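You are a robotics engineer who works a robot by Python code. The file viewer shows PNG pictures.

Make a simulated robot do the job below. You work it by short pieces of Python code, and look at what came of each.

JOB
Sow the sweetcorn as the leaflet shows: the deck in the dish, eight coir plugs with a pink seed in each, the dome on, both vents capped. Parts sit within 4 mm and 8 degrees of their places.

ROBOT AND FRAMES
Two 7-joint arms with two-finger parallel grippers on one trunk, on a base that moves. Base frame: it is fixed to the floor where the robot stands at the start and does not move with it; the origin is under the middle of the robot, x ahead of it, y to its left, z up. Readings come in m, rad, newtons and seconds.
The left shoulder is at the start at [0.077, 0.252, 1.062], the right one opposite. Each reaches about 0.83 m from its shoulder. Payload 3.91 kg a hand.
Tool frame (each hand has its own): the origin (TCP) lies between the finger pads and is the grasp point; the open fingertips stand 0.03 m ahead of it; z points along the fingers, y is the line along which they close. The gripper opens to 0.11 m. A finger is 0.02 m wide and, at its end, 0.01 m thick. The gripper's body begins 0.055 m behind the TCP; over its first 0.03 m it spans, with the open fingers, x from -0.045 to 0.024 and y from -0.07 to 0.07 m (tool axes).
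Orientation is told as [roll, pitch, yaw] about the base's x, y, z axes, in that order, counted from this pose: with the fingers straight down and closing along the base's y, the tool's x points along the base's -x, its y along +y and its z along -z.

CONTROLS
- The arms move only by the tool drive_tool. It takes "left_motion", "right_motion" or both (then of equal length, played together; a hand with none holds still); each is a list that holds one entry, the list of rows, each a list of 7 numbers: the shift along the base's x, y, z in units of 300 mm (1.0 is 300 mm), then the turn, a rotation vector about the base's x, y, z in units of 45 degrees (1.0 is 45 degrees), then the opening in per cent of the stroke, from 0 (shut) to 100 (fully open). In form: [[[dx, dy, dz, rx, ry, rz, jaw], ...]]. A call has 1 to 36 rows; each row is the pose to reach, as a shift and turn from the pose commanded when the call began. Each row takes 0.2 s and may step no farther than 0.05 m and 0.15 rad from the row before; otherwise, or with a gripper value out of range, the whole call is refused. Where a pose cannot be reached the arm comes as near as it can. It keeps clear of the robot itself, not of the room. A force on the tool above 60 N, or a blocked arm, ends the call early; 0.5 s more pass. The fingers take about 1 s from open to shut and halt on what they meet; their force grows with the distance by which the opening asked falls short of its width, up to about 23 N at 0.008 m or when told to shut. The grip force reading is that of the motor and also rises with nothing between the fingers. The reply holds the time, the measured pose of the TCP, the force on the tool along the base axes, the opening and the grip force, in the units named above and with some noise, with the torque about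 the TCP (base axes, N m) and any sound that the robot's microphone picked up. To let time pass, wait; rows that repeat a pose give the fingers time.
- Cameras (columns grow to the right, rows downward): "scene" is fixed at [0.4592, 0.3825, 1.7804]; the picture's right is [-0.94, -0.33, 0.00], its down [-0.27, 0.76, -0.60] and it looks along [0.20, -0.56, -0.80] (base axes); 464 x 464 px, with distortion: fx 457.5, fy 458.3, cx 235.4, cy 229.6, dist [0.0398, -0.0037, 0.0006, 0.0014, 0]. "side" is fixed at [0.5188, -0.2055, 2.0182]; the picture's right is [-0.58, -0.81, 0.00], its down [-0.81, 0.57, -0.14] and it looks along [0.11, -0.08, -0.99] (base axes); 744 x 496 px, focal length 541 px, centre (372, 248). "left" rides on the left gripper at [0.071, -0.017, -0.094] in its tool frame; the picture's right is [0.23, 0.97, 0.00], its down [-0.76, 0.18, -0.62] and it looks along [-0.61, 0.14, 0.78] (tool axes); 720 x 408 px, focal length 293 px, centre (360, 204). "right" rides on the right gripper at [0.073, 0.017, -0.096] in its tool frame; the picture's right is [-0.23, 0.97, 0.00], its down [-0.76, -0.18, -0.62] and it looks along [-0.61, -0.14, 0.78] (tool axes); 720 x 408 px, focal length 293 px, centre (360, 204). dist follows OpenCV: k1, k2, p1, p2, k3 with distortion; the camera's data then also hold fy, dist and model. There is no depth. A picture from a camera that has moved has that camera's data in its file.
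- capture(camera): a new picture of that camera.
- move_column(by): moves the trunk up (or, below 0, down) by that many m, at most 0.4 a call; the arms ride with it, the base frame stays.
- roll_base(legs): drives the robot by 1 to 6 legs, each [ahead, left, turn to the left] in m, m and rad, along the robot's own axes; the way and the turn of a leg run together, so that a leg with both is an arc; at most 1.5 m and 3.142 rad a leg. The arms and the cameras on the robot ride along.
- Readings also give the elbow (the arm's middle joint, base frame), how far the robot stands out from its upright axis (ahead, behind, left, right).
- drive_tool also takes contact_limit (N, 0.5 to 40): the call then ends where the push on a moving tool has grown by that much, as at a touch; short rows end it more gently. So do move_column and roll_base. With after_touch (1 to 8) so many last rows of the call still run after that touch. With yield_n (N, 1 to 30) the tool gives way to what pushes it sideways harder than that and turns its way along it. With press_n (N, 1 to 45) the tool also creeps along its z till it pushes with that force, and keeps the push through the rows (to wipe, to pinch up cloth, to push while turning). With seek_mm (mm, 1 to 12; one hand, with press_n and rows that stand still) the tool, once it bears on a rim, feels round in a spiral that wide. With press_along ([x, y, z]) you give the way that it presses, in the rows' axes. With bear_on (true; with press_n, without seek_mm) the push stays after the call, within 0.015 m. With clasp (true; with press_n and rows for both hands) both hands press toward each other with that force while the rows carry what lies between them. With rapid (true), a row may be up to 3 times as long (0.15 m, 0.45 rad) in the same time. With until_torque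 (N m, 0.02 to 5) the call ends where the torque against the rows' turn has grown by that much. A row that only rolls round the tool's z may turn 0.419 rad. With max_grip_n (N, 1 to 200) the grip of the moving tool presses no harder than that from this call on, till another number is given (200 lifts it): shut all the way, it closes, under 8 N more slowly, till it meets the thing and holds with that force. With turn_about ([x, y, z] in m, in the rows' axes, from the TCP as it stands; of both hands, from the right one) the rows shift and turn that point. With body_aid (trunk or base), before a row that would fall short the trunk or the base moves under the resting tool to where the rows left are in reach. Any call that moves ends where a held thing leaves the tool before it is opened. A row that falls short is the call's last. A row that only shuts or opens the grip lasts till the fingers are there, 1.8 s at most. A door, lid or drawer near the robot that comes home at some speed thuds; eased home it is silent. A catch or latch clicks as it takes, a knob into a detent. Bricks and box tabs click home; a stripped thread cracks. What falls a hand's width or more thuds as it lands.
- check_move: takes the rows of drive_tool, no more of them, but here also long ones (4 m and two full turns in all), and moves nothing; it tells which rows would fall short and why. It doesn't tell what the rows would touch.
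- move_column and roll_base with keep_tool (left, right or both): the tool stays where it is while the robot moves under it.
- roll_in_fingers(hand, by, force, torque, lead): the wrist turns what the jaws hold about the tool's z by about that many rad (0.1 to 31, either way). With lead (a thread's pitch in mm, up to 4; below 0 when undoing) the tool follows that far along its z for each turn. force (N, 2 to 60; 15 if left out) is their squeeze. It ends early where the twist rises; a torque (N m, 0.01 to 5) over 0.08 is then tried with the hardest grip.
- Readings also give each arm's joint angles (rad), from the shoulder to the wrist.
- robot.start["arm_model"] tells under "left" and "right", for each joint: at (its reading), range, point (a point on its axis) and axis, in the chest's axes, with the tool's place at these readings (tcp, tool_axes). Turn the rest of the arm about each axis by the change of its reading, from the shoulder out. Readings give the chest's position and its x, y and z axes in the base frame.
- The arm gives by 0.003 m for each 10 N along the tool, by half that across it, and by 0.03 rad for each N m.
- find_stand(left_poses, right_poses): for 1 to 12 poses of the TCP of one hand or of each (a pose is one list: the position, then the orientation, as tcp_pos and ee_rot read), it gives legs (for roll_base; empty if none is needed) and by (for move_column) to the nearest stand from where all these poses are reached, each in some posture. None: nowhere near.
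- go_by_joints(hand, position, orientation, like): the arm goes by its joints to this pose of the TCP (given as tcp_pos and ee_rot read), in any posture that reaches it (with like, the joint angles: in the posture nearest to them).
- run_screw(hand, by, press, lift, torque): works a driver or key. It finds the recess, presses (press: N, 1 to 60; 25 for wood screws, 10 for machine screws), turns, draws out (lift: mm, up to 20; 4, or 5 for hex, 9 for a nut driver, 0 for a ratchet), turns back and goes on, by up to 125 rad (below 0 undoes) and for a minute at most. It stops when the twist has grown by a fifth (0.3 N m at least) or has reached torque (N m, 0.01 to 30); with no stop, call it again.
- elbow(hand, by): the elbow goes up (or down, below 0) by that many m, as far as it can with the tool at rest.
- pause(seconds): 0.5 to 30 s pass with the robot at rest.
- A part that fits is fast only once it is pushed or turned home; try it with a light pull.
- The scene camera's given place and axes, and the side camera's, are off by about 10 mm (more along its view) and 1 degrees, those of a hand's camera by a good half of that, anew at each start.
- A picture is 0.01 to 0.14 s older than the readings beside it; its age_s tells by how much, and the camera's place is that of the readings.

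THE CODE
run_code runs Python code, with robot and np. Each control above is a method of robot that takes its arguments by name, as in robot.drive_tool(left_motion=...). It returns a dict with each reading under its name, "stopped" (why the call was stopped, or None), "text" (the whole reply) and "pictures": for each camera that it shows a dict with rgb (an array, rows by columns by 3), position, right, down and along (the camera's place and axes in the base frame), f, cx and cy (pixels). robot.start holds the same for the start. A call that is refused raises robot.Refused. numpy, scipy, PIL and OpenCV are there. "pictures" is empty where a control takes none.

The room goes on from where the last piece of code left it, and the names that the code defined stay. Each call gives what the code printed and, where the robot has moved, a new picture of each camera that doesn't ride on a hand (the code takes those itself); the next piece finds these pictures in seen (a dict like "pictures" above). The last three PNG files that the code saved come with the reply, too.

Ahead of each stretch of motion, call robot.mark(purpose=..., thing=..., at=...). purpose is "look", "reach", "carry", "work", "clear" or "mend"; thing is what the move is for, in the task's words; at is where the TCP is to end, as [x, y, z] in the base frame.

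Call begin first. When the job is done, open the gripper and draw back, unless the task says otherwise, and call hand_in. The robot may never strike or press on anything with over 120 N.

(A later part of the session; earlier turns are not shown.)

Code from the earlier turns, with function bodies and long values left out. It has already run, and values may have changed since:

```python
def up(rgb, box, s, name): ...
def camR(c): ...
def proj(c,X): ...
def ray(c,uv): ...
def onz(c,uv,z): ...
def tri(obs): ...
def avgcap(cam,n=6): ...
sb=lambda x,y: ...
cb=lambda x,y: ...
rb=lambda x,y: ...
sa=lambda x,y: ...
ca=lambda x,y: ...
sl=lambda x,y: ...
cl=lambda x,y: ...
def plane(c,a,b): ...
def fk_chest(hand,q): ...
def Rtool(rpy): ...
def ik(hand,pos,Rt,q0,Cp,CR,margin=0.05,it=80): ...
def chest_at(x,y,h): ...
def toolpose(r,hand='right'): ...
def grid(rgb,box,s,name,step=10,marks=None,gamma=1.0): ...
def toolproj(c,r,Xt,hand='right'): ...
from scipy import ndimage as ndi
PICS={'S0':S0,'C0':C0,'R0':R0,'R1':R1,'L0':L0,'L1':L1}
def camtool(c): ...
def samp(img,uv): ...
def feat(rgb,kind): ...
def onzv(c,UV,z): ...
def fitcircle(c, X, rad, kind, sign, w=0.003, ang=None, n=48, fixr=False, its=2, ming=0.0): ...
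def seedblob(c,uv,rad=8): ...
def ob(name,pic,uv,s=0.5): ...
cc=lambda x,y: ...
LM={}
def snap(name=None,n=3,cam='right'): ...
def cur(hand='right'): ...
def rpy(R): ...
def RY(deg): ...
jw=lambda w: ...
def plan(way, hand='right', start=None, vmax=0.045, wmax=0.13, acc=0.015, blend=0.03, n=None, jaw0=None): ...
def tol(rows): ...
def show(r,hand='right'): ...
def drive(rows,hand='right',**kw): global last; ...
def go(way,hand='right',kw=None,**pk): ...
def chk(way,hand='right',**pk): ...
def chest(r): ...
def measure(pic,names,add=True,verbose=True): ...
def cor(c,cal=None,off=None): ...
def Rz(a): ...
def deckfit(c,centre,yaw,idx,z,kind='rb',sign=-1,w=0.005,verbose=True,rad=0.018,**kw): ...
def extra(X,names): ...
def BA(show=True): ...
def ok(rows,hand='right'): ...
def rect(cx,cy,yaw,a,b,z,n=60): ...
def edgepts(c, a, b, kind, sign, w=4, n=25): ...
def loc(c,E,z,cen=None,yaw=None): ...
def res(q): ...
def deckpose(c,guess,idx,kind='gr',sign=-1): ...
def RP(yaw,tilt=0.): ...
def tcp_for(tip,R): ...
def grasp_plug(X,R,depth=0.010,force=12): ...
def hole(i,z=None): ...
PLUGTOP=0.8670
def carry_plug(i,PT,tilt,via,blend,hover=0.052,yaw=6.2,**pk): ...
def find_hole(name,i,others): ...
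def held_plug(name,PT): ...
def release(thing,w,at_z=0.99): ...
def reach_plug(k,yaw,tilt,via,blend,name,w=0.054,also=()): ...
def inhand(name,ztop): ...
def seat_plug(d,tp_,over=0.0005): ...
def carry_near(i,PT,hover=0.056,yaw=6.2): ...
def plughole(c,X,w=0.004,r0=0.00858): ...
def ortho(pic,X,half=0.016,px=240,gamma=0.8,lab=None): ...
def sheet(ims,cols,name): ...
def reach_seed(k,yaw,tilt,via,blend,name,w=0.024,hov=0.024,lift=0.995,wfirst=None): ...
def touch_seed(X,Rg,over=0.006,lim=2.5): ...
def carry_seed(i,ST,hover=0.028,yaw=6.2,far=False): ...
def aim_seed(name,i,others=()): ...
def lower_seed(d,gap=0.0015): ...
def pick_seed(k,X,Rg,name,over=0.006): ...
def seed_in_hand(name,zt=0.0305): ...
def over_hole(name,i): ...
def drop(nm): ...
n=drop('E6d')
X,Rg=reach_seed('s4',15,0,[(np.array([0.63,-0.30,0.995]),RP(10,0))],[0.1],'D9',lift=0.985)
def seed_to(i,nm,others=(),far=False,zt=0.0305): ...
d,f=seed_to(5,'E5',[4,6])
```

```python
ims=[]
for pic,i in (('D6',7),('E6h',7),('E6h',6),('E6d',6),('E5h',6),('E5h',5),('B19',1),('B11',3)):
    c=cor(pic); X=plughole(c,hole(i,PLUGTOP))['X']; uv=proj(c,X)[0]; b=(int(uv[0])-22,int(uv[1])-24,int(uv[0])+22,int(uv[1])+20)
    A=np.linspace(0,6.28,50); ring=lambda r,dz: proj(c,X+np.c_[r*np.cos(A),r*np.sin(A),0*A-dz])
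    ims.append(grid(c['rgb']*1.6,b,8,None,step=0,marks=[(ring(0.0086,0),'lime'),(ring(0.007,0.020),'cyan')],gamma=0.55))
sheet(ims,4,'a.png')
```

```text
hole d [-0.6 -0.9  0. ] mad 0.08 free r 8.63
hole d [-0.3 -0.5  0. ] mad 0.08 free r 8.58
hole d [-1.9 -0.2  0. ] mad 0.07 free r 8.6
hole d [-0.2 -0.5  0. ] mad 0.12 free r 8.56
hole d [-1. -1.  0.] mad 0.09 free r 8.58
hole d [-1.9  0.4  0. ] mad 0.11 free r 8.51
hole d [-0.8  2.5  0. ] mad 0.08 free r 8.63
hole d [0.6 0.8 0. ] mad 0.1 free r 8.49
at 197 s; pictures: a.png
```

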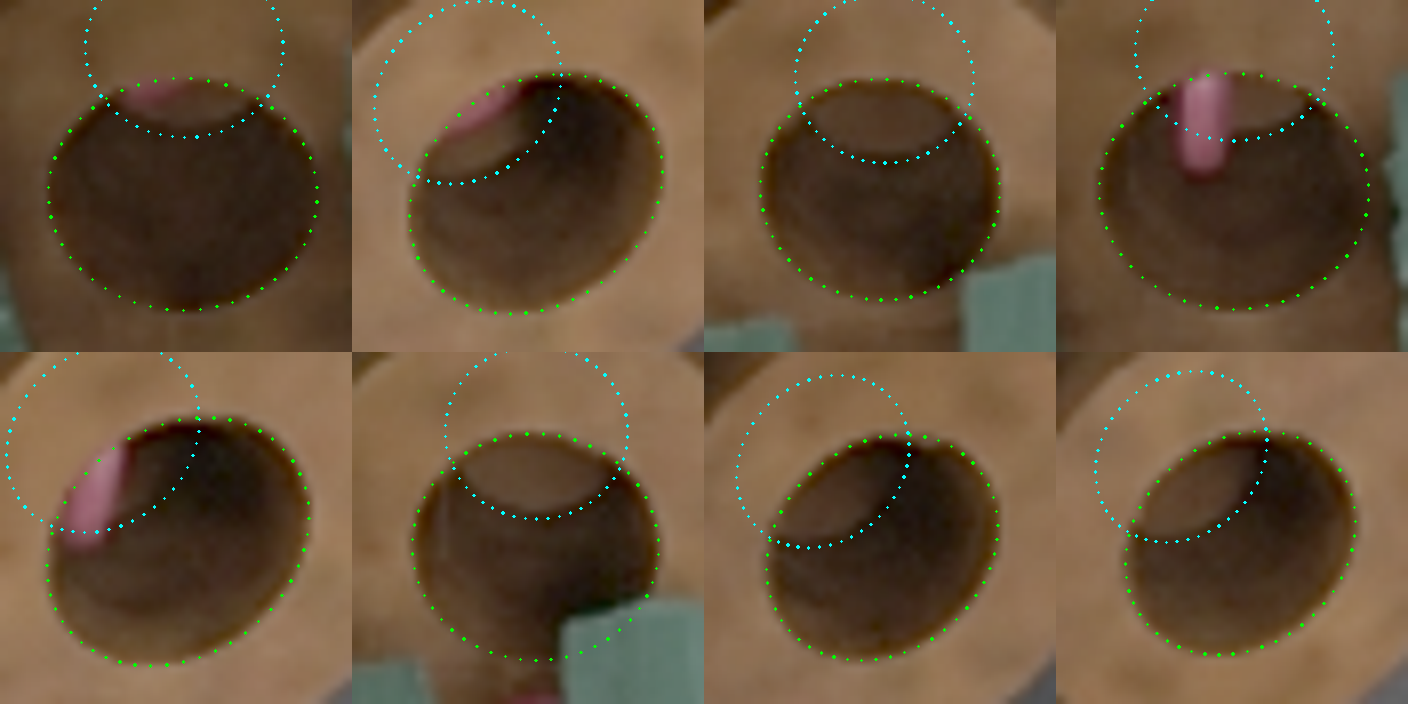

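```python
def seed_x(name,zt=0.0315):
    # middle between the seed's near and far silhouette edges, tool x
    c=cor(name); p,R=camtool(name); F=ndi.gaussian_filter(feat(c['rgb'],'pink')/(feat(c['rgb'],'lum')+15),0.6)
    xs=np.linspace(-0.012,0.012,97); out=[]
    for y in (-0.002,-0.001,0.0,0.001):
        v=samp(F,proj(c,p+np.c_[xs,0*xs+y,0*xs+zt]@R.T)); j=np.argmax(ndi.uniform_filter1d(v,15)); top=np.median(v[max(j-7,0):j+8])
        g=ndi.gaussian_filter1d(v,1.5,order=1); a=np.argmax(g[:j]); b=j+np.argmin(g[j:]); out.append((xs[a],xs[b]))
    out=np.array(out); print('seed edges',(out*1000).round(1).tolist()); return (out[:,0].min()+out[:,1].max())/2
def fine(name,i,zt=0.0315,bias=(0,0)):
    snap(name,5); c=cor(name); p,R=camtool(name); ST=np.array([SX+bias[0],bias[1],zt]); S=p+R@ST
    X=np.r_[S[:2],PLUGTOP]; az=np.degrees(np.arctan2(*(X-c['position'])[[1,0]]))
    g=fitcircle(c,X,0.0086,'loglum',1,w=0.003,ang=(az+150,az+205),n=24,its=3,fixr=True)
    # outer silhouette of the plug's near side, left and right of the fingers
    F=ndi.gaussian_filter(feat(c['rgb'],'sat'),0.5); E=[]
    for a in list(np.linspace(100,135,10))+list(np.linspace(225,250,8)):
        D=np.array([np.cos(np.radians(az+a)),np.sin(np.radians(az+a)),0]); rr=np.linspace(0.012,0.022,51); uv=proj(c,X-[0,0,0.003]+rr[:,None]*D)
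        gq=-ndi.gaussian_filter1d(samp(F,uv),2,order=1); E.append((a,rr[np.argmax(gq)]))
    E=np.array(E); print('outer radii',(E[:,1]*1000).round(1))
    d=g['X']-S; print('hole-seed',(d*1000).round(1),'tool',(R.T@np.r_[d[:2],0]*1000).round(1),'mad',round(g['mad']*1000,2))
    A=np.linspace(0,6.28,60); ring=lambda r: proj(c,np.c_[S[0]+r*np.cos(A),S[1]+r*np.sin(A),0*A+PLUGTOP])
    grid(PICS[name]['rgb'],(305,115,405,205),9,'b.png',step=20,marks=[(g['E'],'lime'),(ring(0.0172),'cyan'),(ring(0.0086),'yellow')],gamma=0.5); return d
SX=(seed_x('E5g')+seed_x('E5h'))/2; print(SX); seed_x('D4'); seed_x('E6h')
p,R=camtool('E5h'); d=f['X']-(p+R@[SX+0.0005,0,0.0305]); print(d*1000)
lower_seed(d,gap=0.001); d2=fine('E5o',5,bias=(0.0005,0))
```

```text
seed edges [[-6.8, 4.5], [-7.5, 4.8], [-7.0, 5.0], [-1.5, 5.0]]
seed edges [[-6.0, 4.8], [-7.8, 5.0], [-7.2, 5.3], [-6.8, 5.5]]
-0.0011874999999999993
seed edges [[-6.8, 3.8], [-6.8, 3.8], [-6.5, 3.5], [-6.2, 3.2]]
seed edges [[-6.0, 4.5], [-6.0, 4.5], [-6.0, 4.2], [-5.8, 4.0]]
[ -4.2737   0.754  -24.6072]
t=198.7 stop=None cam-tcp=[ 0.7313 -0.0251  0.9008] rpy=[0.21 0.18 6.42] read=[0.7314, -0.0248, 0.9018] F=[0.7, 0.2, 0.5] M=[-0.01, -0.04, 0.0] w=0.0076 g=16.2 q=[2.136, 0.354, -1.489, 1.37, 1.562, -1.651, 1.086] el=[0.5925, -0.2993, 1.0707] chest=[0.1975, -0.0272, 1.0738]
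   >> right joints allow a turn about the tool's z of: [1.92, -4.014]
outer radii [18.4 18.4 18.4 18.4 18.6 18.4 18.6 19.  19.4 19.8 19.6 19.  19.  18.8 18.4 18.4 18.  18. ]
hole-seed [-0.6  0.3 -2.3] tool [0.6 0.4 0. ] mad 0.06
at 199 s; pictures: scene, side, b.png
```

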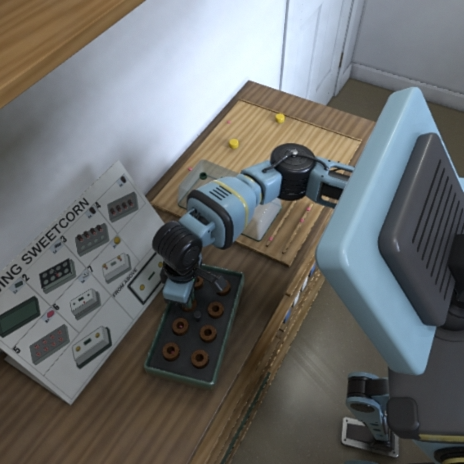

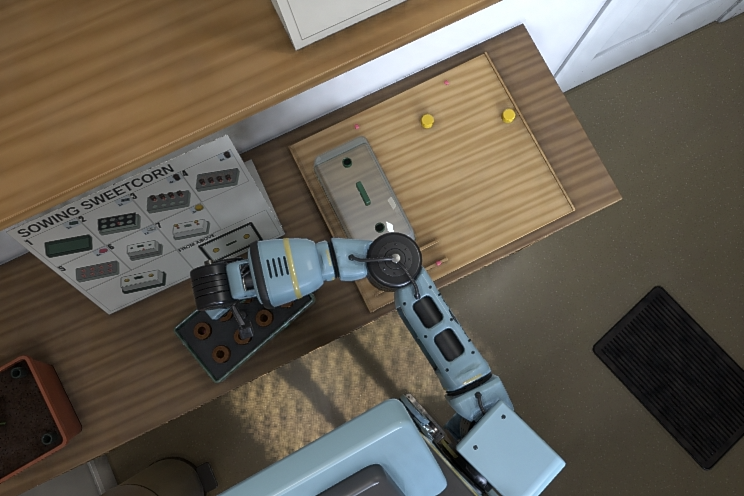

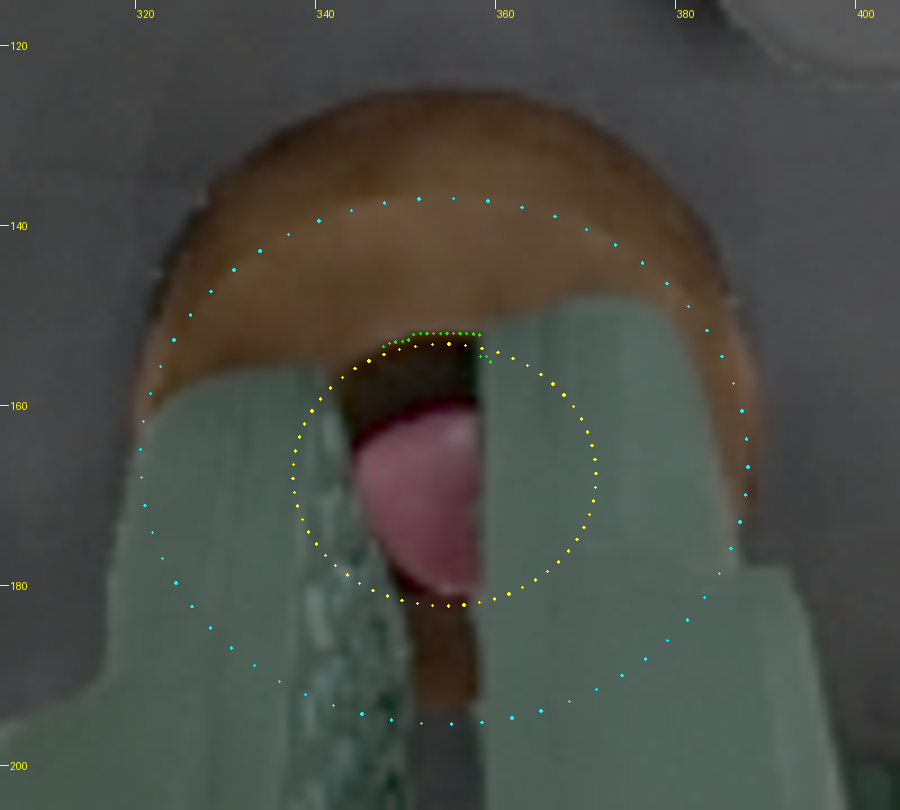

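```python
n=drop('E5d'); assert n<120
X,Rg=reach_seed('s6',-9,0,[(np.array([0.61,-0.26,0.99]),RP(-2,0))],[0.08],'D11',lift=0.98)
assert np.linalg.norm(X-LM['s6'])<0.004
r,Xt=pick_seed('s6',X,Rg,'D12',over=0.004)
```

```text
t=199.3 stop=None cam-tcp=[ 0.7312 -0.025   0.9008] rpy=[0.21 0.18 6.42] read=[0.7314, -0.0248, 0.9017] F=[-0.2, 0.1, -0.1] M=[-0.08, -0.03, -0.02] w=0.0237 g=0.0 q=[2.136, 0.354, -1.489, 1.37, 1.56, -1.651, 1.087] el=[0.5925, -0.2986, 1.0668] chest=[0.1976, -0.0272, 1.0738]
   >> right joints allow a turn about the tool's z of: [1.92, -4.014]
pink px near the hole 26
18 every row is in reach
t=203.3 stop=None cam-tcp=[ 0.5535 -0.4067  0.8918] rpy=[-0.23 -0.09 -9.21] read=[0.5534, -0.4054, 0.8932] F=[0.2, 0.6, -0.4] M=[0.05, -0.02, 0.0] w=0.0237 g=0.2 q=[2.007, 1.676, -1.396, 2.279, 1.609, -1.604, 0.949] el=[0.314, -0.6024, 1.0756] chest=[0.1962, -0.0256, 1.077]
   >> right joints allow a turn about the tool's z of: [1.92, -3.84]
s6 [ 0.5525 -0.4055  0.834 ] d(mm) [-1.2 -0.8] r 0 mad 0 0
t=205.8 stop=stopped in row 9 (right hand): the force on the tool changed by as much as was asked; the commanded pose now lies on the row's line, as far along as the tool got cam-tcp=[ 0.5526 -0.403   0.8644] rpy=[ 0.2   0.03 -8.88] read=[0.5528, -0.402, 0.8661] F=[0.0, 0.0, 0.3] M=[-0.03, -0.04, 0.02] w=0.0237 g=0.0 q=[1.948, 1.674, -1.438, 2.283, 1.555, -1.52, 0.949] el=[0.3151, -0.6022, 1.0717] chest=[0.1962, -0.0255, 1.077]
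   >> right joints allow a turn about the tool's z of: [1.92, -3.84]
   >> stopped in row 9 (right hand): the force on the tool changed by as much as was asked; the commanded pose now lies on the row's line, as far along as the tool got
s6 [ 0.5527 -0.4042  0.834 ] d(mm) [-1.   0.5] r 0 mad 0 0
seed in tool [-0.3 -1.3 30.4]
at 206 s; pictures: scene, side, c.png, a.png, b.png
```

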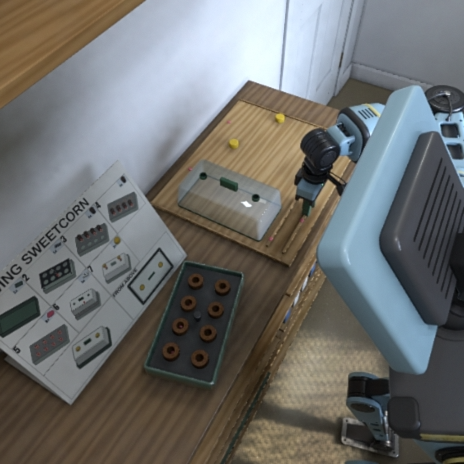

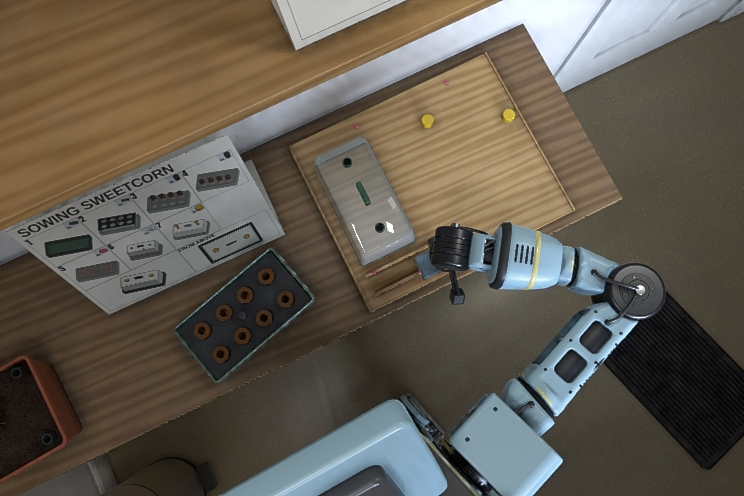

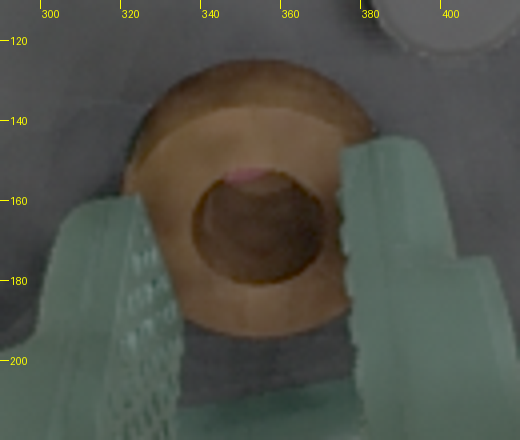

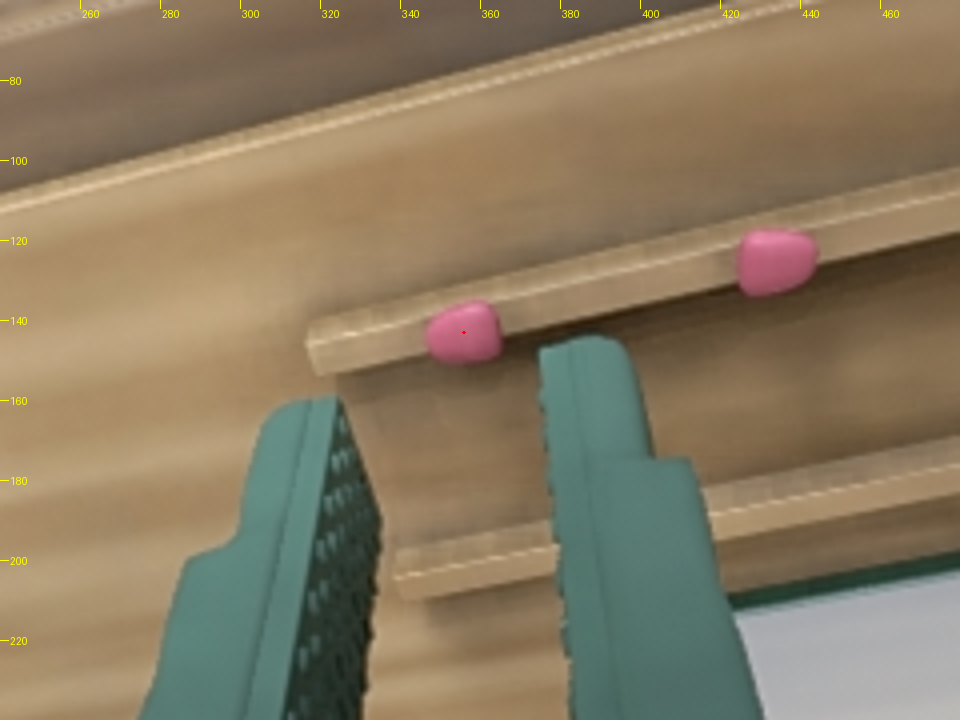

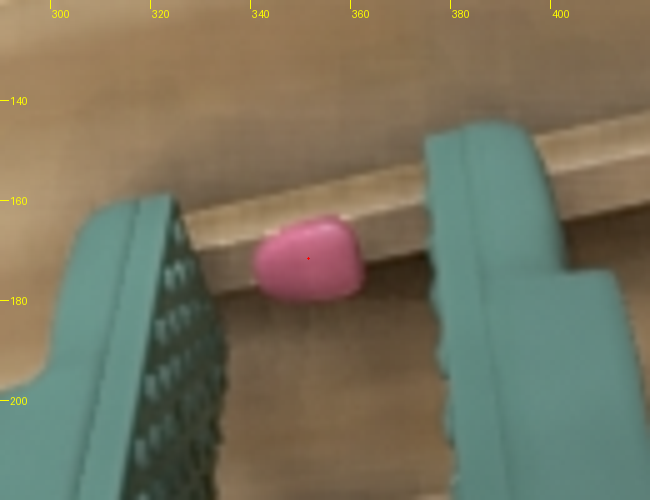

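```python
def seed_over(i,nm,others,bias,far=False,zt=0.0315):
    global SX
    d,f=seed_to(i,nm,others,far=far,zt=zt-0.001); assert np.hypot(*d[:2])<0.006 and f['mad']<0.00025
    SX=(seed_x(nm+'g',zt)+seed_x(nm+'h',zt))/2; print('SX',SX*1000); assert abs(SX)<0.005
    p,R=camtool(nm+'h'); d=f['X']-(p+R@[SX+bias[0],bias[1],0.0305+(zt-0.0315)]); print(d*1000)
    lower_seed(d,gap=0.001); return fine(nm+'o',i,zt=zt,bias=bias)
d2=seed_over(4,'E4',[5],(0,0.0005))
```

```text
t=207.4 stop=None cam-tcp=[ 0.5524 -0.4031  0.8646] rpy=[ 0.19  0.04 -8.87] read=[0.5526, -0.402, 0.8662] F=[-0.4, -0.1, -0.3] M=[0.0, 0.01, 0.0] w=0.0095 g=13.6 q=[1.948, 1.674, -1.438, 2.283, 1.557, -1.522, 0.949] el=[0.3151, -0.6022, 1.0717] chest=[0.1962, -0.0255, 1.077]
   >> right joints allow a turn about the tool's z of: [1.92, -3.84]
seed in tool [-0.1 -0.6 30.5] pinkness 93
17 every row is in reach
t=211.1 stop=None cam-tcp=[ 0.7402 -0.0848  0.921 ] rpy=[-0.05  0.05  5.8 ] read=[0.7393, -0.0828, 0.9229] F=[-0.3, -0.8, -0.2] M=[-0.03, 0.02, 0.05] w=0.0094 g=13.5 q=[2.119, 0.496, -1.421, 1.456, 1.545, -1.716, 1.038] el=[0.5837, -0.3471, 1.069] chest=[0.1964, -0.0273, 1.0779]
   >> right joints allow a turn about the tool's z of: [1.92, -4.014]
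seed in tool [-0.3 -1.2 30.5] pinkness 35
target d [ 0.1 -1.9  0. ] mad 0.08
hole d [-1.1 -0.8  0. ] mad 0.12 free r 8.56
hole-seed [ -0.   -0.3 -23.5]
seed edges [[-5.8, 2.8], [-6.0, 3.0], [-6.2, 3.2], [-6.2, 3.2]]
seed edges [[-6.0, 3.8], [-6.5, 3.8], [-6.2, 4.0], [-6.5, 3.8]]
SX -1.3750000000000004
[ -1.0556  -0.937  -23.5427]
t=212.6 stop=None cam-tcp=[ 0.7391 -0.0841  0.9024] rpy=[-0.07  0.09  5.83] read=[0.7397, -0.0833, 0.9042] F=[0.0, 0.3, -0.7] M=[0.0, 0.0, -0.03] w=0.0094 g=13.8 q=[2.087, 0.503, -1.428, 1.464, 1.522, -1.689, 1.037] el=[0.5831, -0.3491, 1.0569] chest=[0.1964, -0.0272, 1.078]
   >> right joints allow a turn about the tool's z of: [1.92, -4.014]
outer radii [18.6 18.4 18.6 18.6 18.8 19.2 19.4 19.6 20.  20.4 20.2 19.8 19.4 19.2 19.  18.6 18.4 18.2]
hole-seed [-1.2 -0.  -3.9] tool [1.2 0.1 0. ] mad 0.2
at 213 s; pictures: scene, side, c.png, a.png, b.png
```

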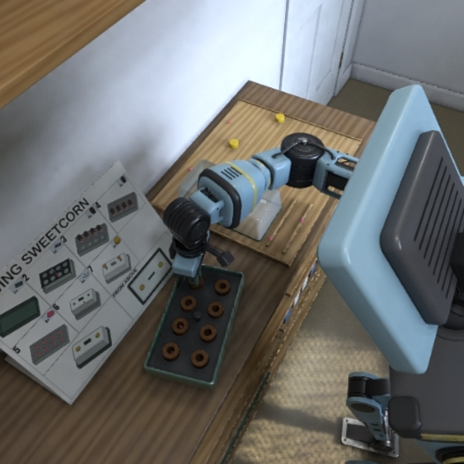

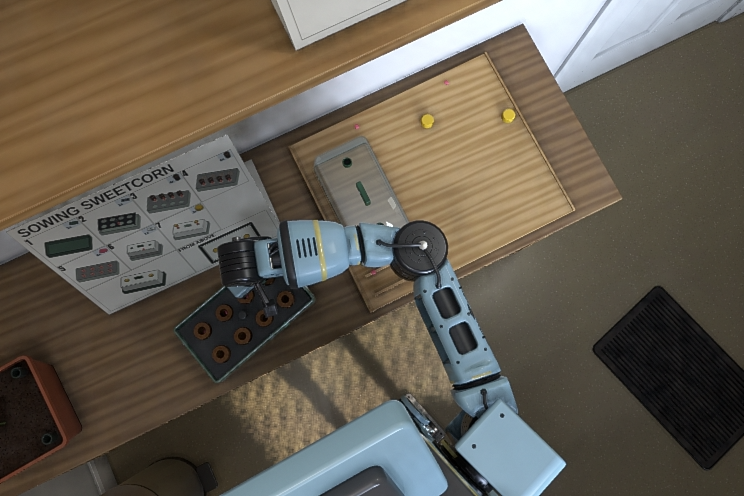

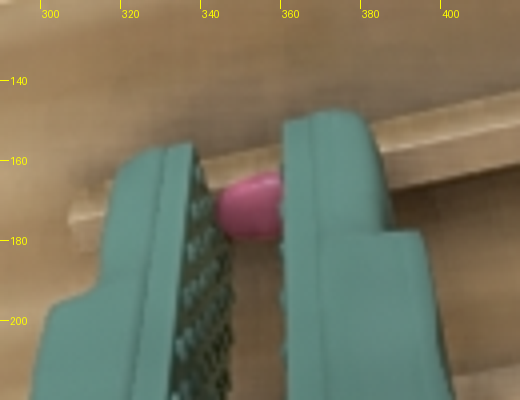

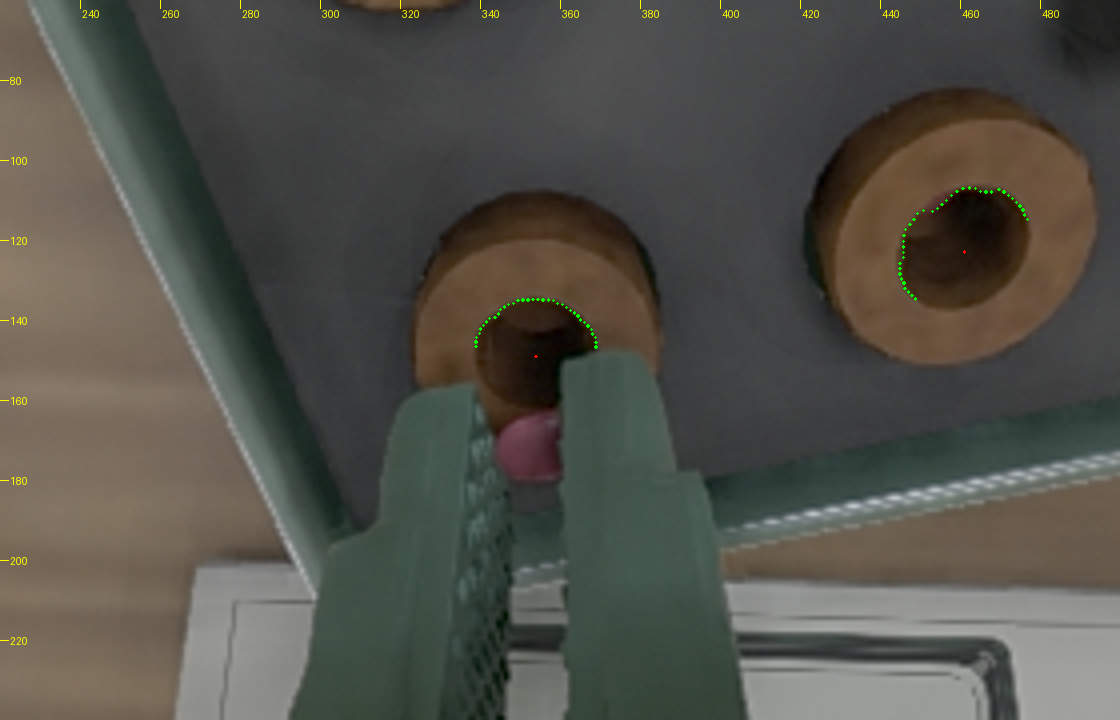

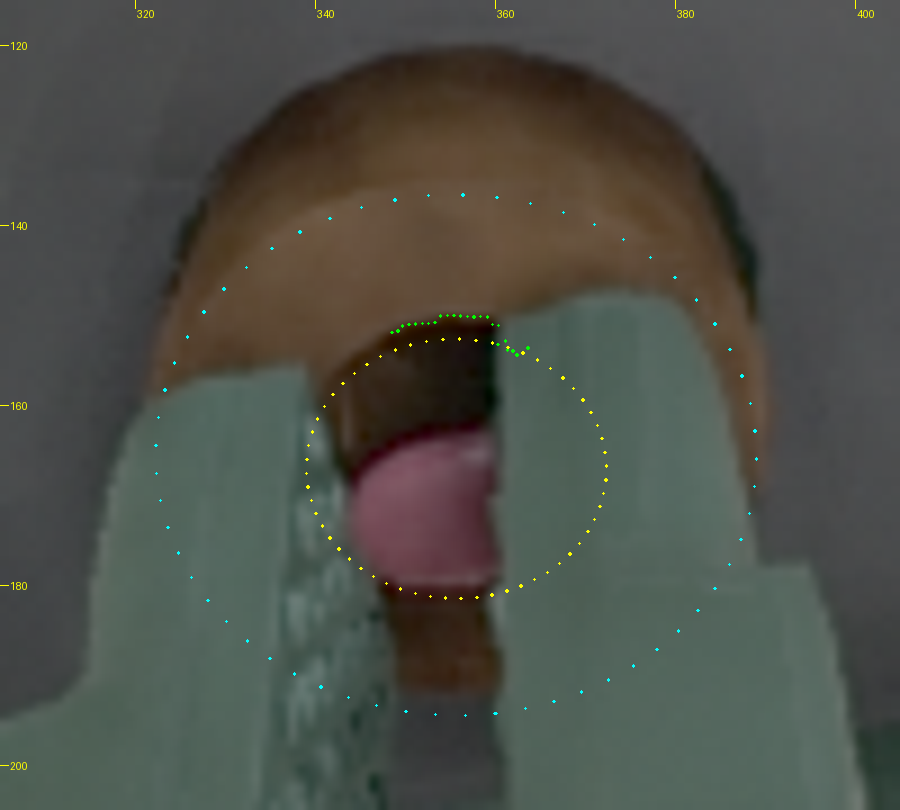

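```python
def nudge_drop(nm,d,dz=0.0):
    if np.hypot(*d[:2])>0.0008:
        p,R=cur(); robot.mark(purpose='carry',thing='seed',at=[float(a) for a in p+[d[0],d[1],dz]])
        drive([[d[0]/0.3,d[1]/0.3,dz/0.3,0,0,0,0]])
    return drop(nm)
n=nudge_drop('E4d',d2,-0.0008); assert n<120
X,Rg=reach_seed('s7',-9,0,[],[],'D13',lift=0.975)
assert np.linalg.norm(X-LM['s7'])<0.004
r,Xt=pick_seed('s7',X,Rg,'D14',over=0.004)
```

```text
t=213.1 stop=None cam-tcp=[ 0.7393 -0.0839  0.903 ] rpy=[-0.04  0.05  5.74] read=[0.7377, -0.0835, 0.9049] F=[0.2, 0.4, 0.2] M=[0.0, -0.01, -0.03] w=0.0094 g=13.2 q=[2.117, 0.506, -1.461, 1.473, 1.546, -1.674, 1.045] el=[0.585, -0.3461, 1.0616] chest=[0.1973, -0.0271, 1.0753]
   >> right joints allow a turn about the tool's z of: [1.92, -4.014]
t=213.6 stop=None cam-tcp=[ 0.7397 -0.083   0.9022] rpy=[-0.05 -0.03  6.18] read=[0.7377, -0.0836, 0.9048] F=[-0.8, 0.1, 0.2] M=[0.01, -0.03, 0.02] w=0.0234 g=0.0 q=[2.115, 0.506, -1.459, 1.473, 1.546, -1.674, 1.038] el=[0.5846, -0.3505, 1.0633] chest=[0.1973, -0.0272, 1.0753]
   >> right joints allow a turn about the tool's z of: [1.92, -4.014]
pink px near the hole 42
15 every row is in reach
t=217.1 stop=None cam-tcp=[ 0.5593 -0.3616  0.8912] rpy=[ 0.08  0.01 -8.9 ] read=[0.5589, -0.3604, 0.8922] F=[0.1, 0.1, 0.8] M=[0.0, -0.03, -0.01] w=0.0234 g=0.1 q=[1.977, 1.552, -1.353, 2.314, 1.611, -1.62, 1.103] el=[0.3541, -0.591, 1.0658] chest=[0.1975, -0.0268, 1.0749]
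   >> right joints allow a turn about the tool's z of: [1.92, -4.014]
s7 [ 0.5595 -0.3616  0.834 ] d(mm) [-0.3 -1. ] r 0 mad 0 0
t=219.3 stop=stopped in row 8 (right hand): the force on the tool changed by as much as was asked; the commanded pose now lies on the row's line, as far along as the tool got cam-tcp=[ 0.5596 -0.3625  0.8653] rpy=[ 0.06  0.02 -8.91] read=[0.5585, -0.3612, 0.8668] F=[0.6, 0.1, 0.3] M=[-0.05, -0.01, 0.03] w=0.0234 g=0.1 q=[1.916, 1.559, -1.389, 2.316, 1.546, -1.548, 1.098] el=[0.3526, -0.5933, 1.0632] chest=[0.1975, -0.0268, 1.0748]
   >> right joints allow a turn about the tool's z of: [1.92, -4.014]
   >> stopped in row 8 (right hand): the force on the tool changed by as much as was asked; the commanded pose now lies on the row's line, as far along as the tool got
s7 [ 0.5607 -0.3613  0.834 ] d(mm) [ 0.9 -0.7] r 0 mad 0 0
seed in tool [-1.   1.4 31.2]
at 219 s; pictures: scene, side, c.png, a.png, b.png
```

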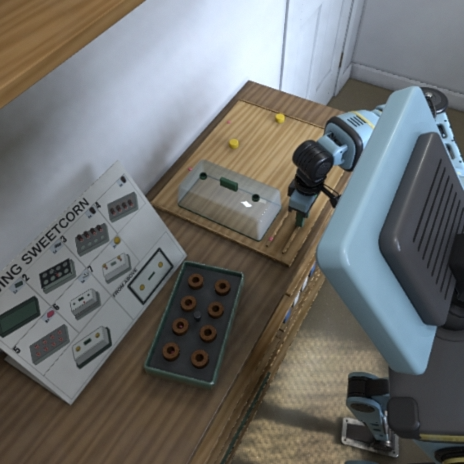

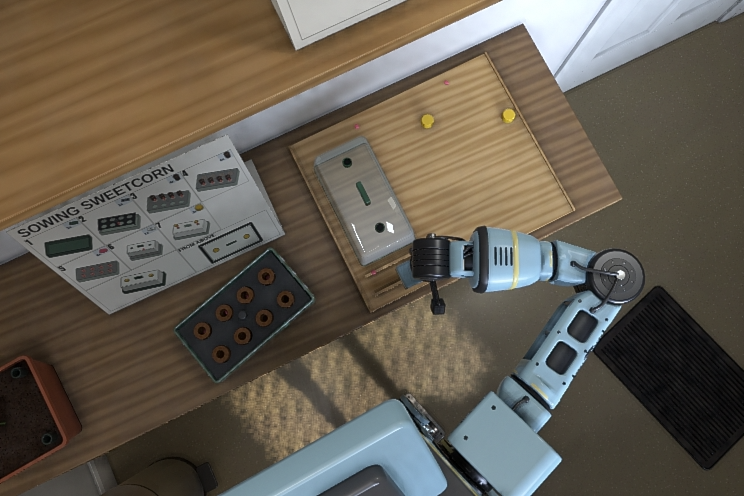

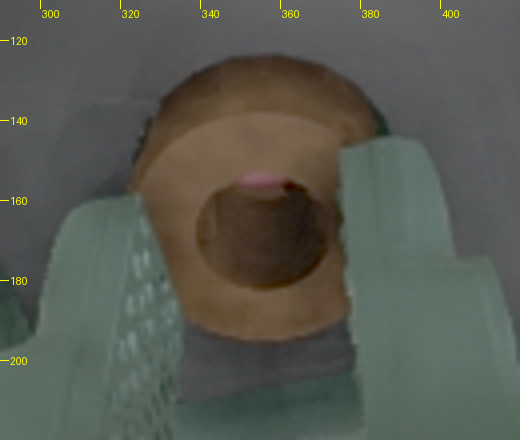

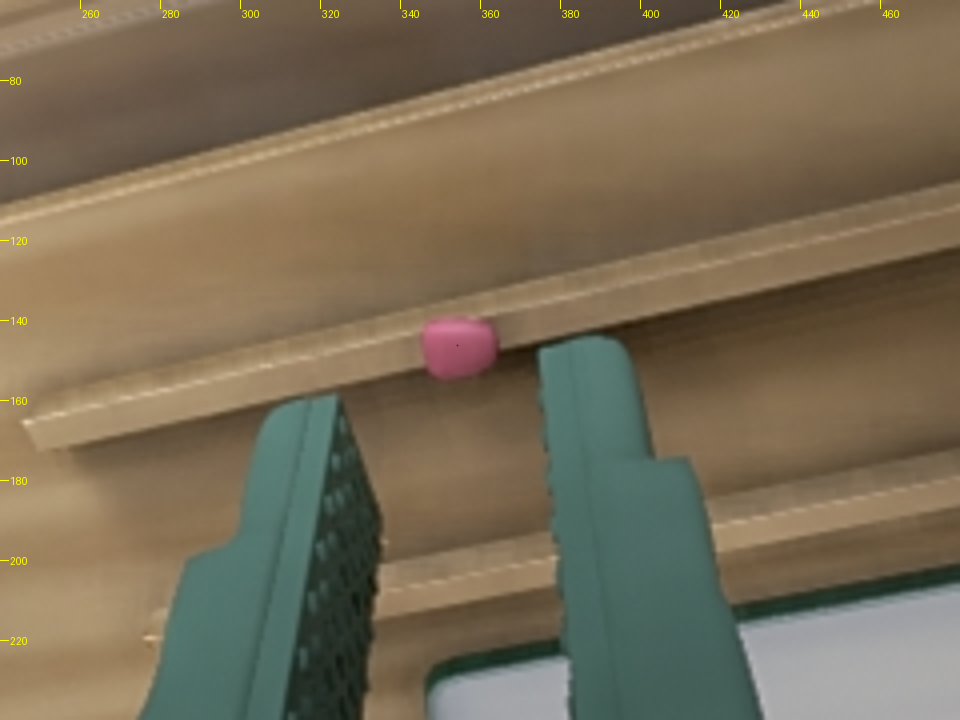

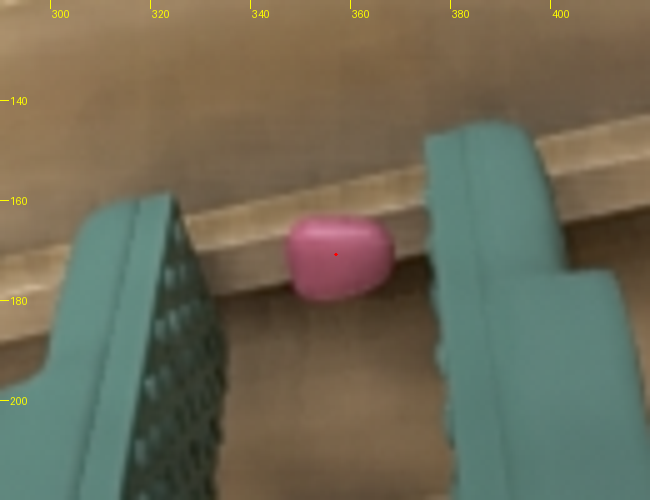

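```python
d2=seed_over(3,'E3',[2],(0,-0.0005))
```

```text
t=220.4 stop=None cam-tcp=[ 0.5596 -0.3624  0.8655] rpy=[ 0.06  0.02 -8.9 ] read=[0.5585, -0.3611, 0.8669] F=[-0.4, 1.2, -0.4] M=[-0.03, -0.02, 0.03] w=0.0098 g=6.1 q=[1.916, 1.559, -1.388, 2.316, 1.546, -1.55, 1.098] el=[0.3526, -0.5933, 1.0632] chest=[0.1975, -0.0268, 1.0748]
   >> right joints allow a turn about the tool's z of: [1.92, -4.014]
seed in tool [ 0.1 -1.1 30.5] pinkness 82
19 every row is in reach
t=224.6 stop=None cam-tcp=[0.6577 0.0809 0.922 ] rpy=[-0.01  0.29  6.02] read=[0.6577, 0.0823, 0.9228] F=[-0.3, -0.2, -0.4] M=[0.02, 0.0, 0.04] w=0.0095 g=13.8 q=[2.147, 0.105, -1.452, 1.361, 1.567, -1.693, 1.337] el=[0.5884, -0.216, 1.0775] chest=[0.1968, -0.027, 1.0774]
   >> right joints allow a turn about the tool's z of: [1.571, -4.189]
seed in tool [-0.2 -1.3 30.5] pinkness 32
target d [ 1.8 -0.8  0. ] mad 0.06
hole d [ 0.7 -0.6  0. ] mad 0.09 free r 8.59
hole-seed [  1.8   1.6 -24.5]
seed edges [[-6.0, 3.8], [-6.0, 3.5], [-6.0, 3.5], [-6.2, 3.2]]
seed edges [[-6.0, 4.2], [-6.5, 4.5], [-6.2, 4.2], [-6.0, 3.8]]
SX -1.1250000000000002
[  0.8101   1.9617 -24.5326]
t=225.9 stop=None cam-tcp=[0.6584 0.0847 0.9012] rpy=[0.07 0.33 6.05] read=[0.6576, 0.085, 0.902] F=[0.8, 1.3, -0.4] M=[0.0, -0.01, -0.01] w=0.0095 g=12.9 q=[2.124, 0.099, -1.491, 1.356, 1.553, -1.649, 1.333] el=[0.5876, -0.2157, 1.0664] chest=[0.1972, -0.0268, 1.0782]
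   >> right joints allow a turn about the tool's z of: [1.571, -4.189]
outer radii [18.  18.  17.8 17.8 18.  18.2 18.4 18.6 18.8 19.  19.8 19.4 19.2 19.  19.  19.  18.6 18.4]
hole-seed [ 0.3 -0.9 -2.7] tool [-0.2 -0.9 -0. ] mad 0.1
at 226 s; pictures: scene, side, c.png, a.png, b.png
```

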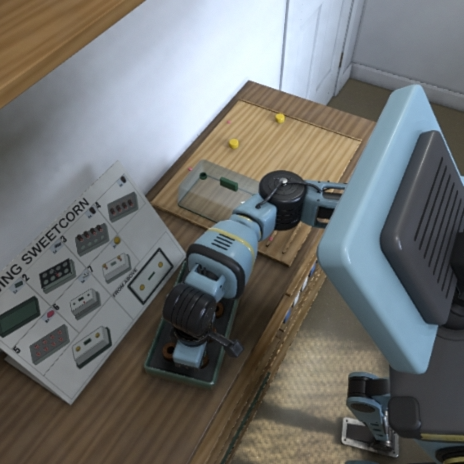

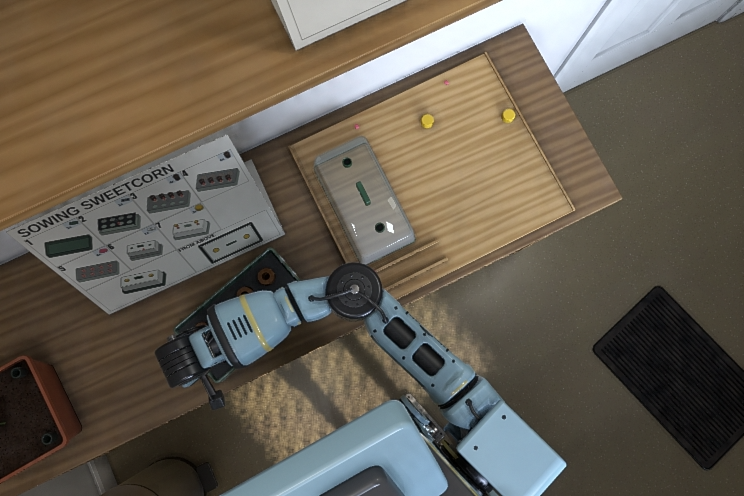

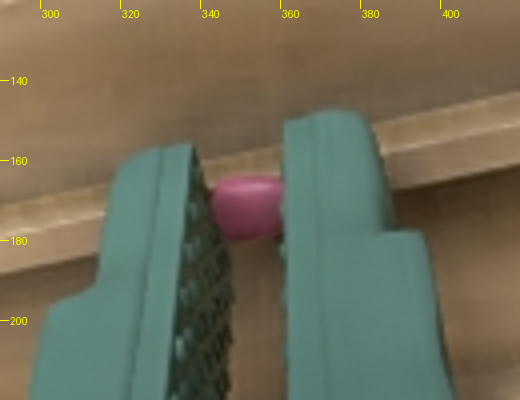

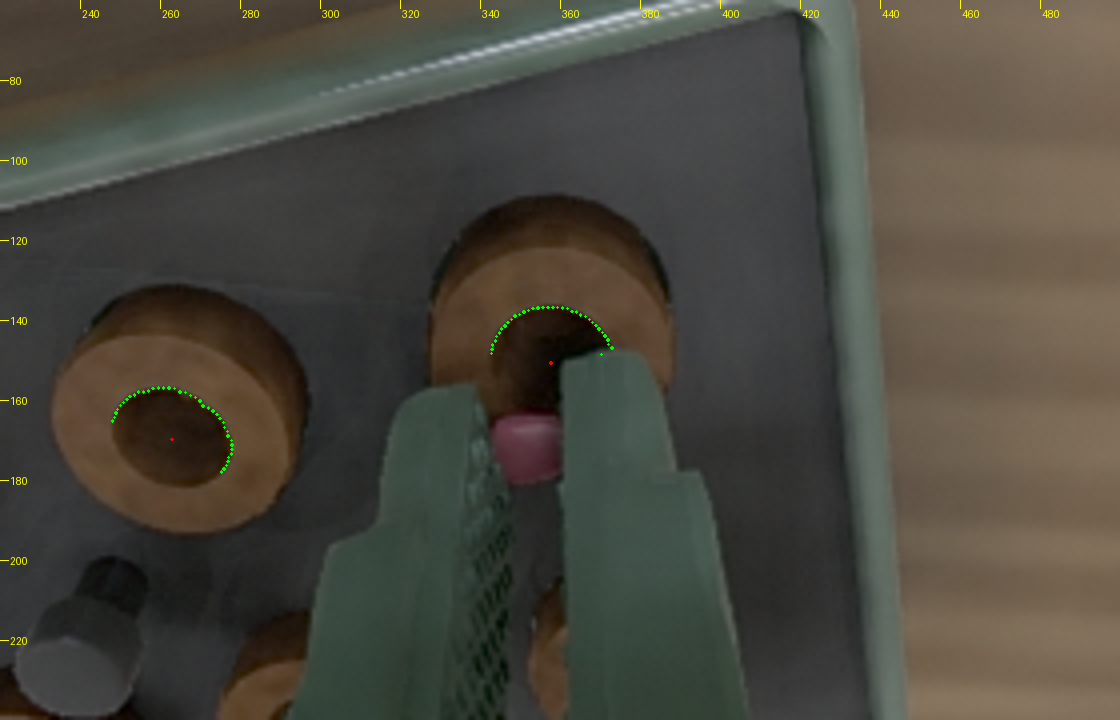

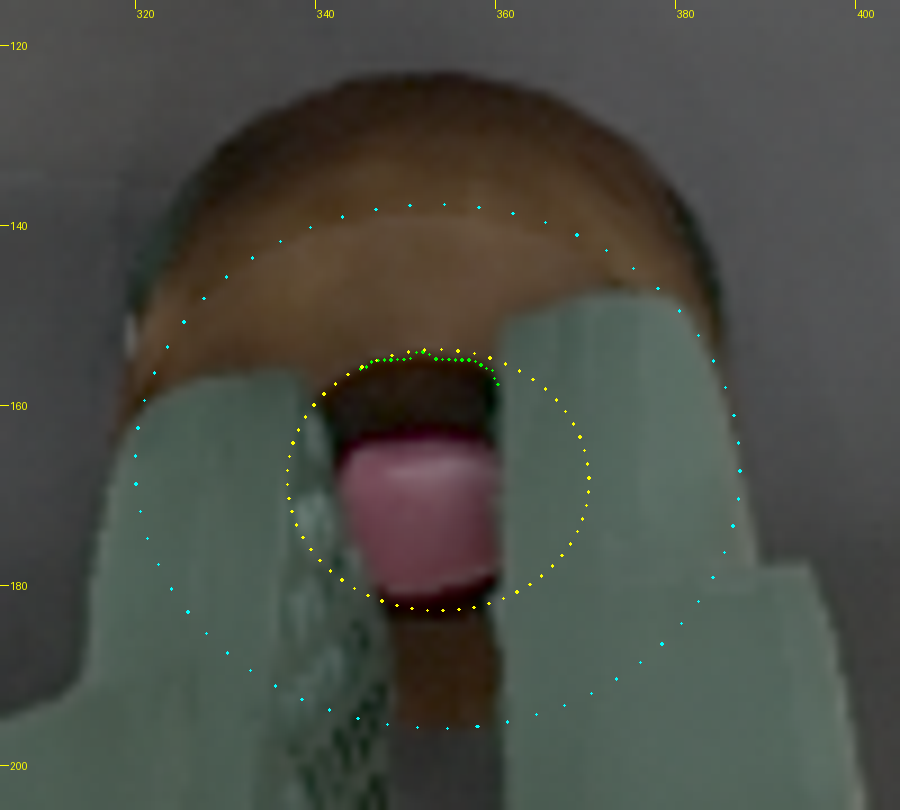

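```python
n=drop('E3d'); assert n<120
keep=LM['s8'].copy(); LM['s8']=keep+[-0.005,0.001,0]
X,Rg=reach_seed('s8',-9,0,[],[],'D15',lift=0.975); LM['s8']=keep; print(X-keep)
grid(PICS['D15']['rgb'],(0,0,720,408),1.8,'b.png',step=50,gamma=0.8)
```

```text
t=226.5 stop=None cam-tcp=[0.6584 0.0847 0.9012] rpy=[0.07 0.32 6.04] read=[0.6577, 0.085, 0.902] F=[-0.2, 0.3, 0.6] M=[0.01, -0.03, 0.03] w=0.0234 g=0.1 q=[2.124, 0.099, -1.491, 1.354, 1.553, -1.649, 1.333] el=[0.5876, -0.2157, 1.0664] chest=[0.1971, -0.0268, 1.0782]
   >> right joints allow a turn about the tool's z of: [1.571, -4.189]
pink px near the hole 58
16 every row is in reach
t=230.2 stop=None cam-tcp=[ 0.6118 -0.2739  0.8902] rpy=[-0.42 -0.06 -8.94] read=[0.6125, -0.2725, 0.8914] F=[0.2, 0.0, 0.5] M=[0.01, 0.02, 0.0] w=0.0234 g=0.0 q=[2.115, 1.203, -1.499, 2.169, 1.595, -1.627, 1.306] el=[0.4619, -0.5406, 1.0631] chest=[0.1954, -0.0279, 1.0751]
   >> right joints allow a turn about the tool's z of: [1.571, -4.189]
s8 [ 0.6173 -0.2773  0.834 ] d(mm) [ 3.9 -2. ] r 0 mad 0 0
[-0.0011 -0.001   0.    ]
at 230 s; pictures: scene, side, c.png, a.png, b.png
```

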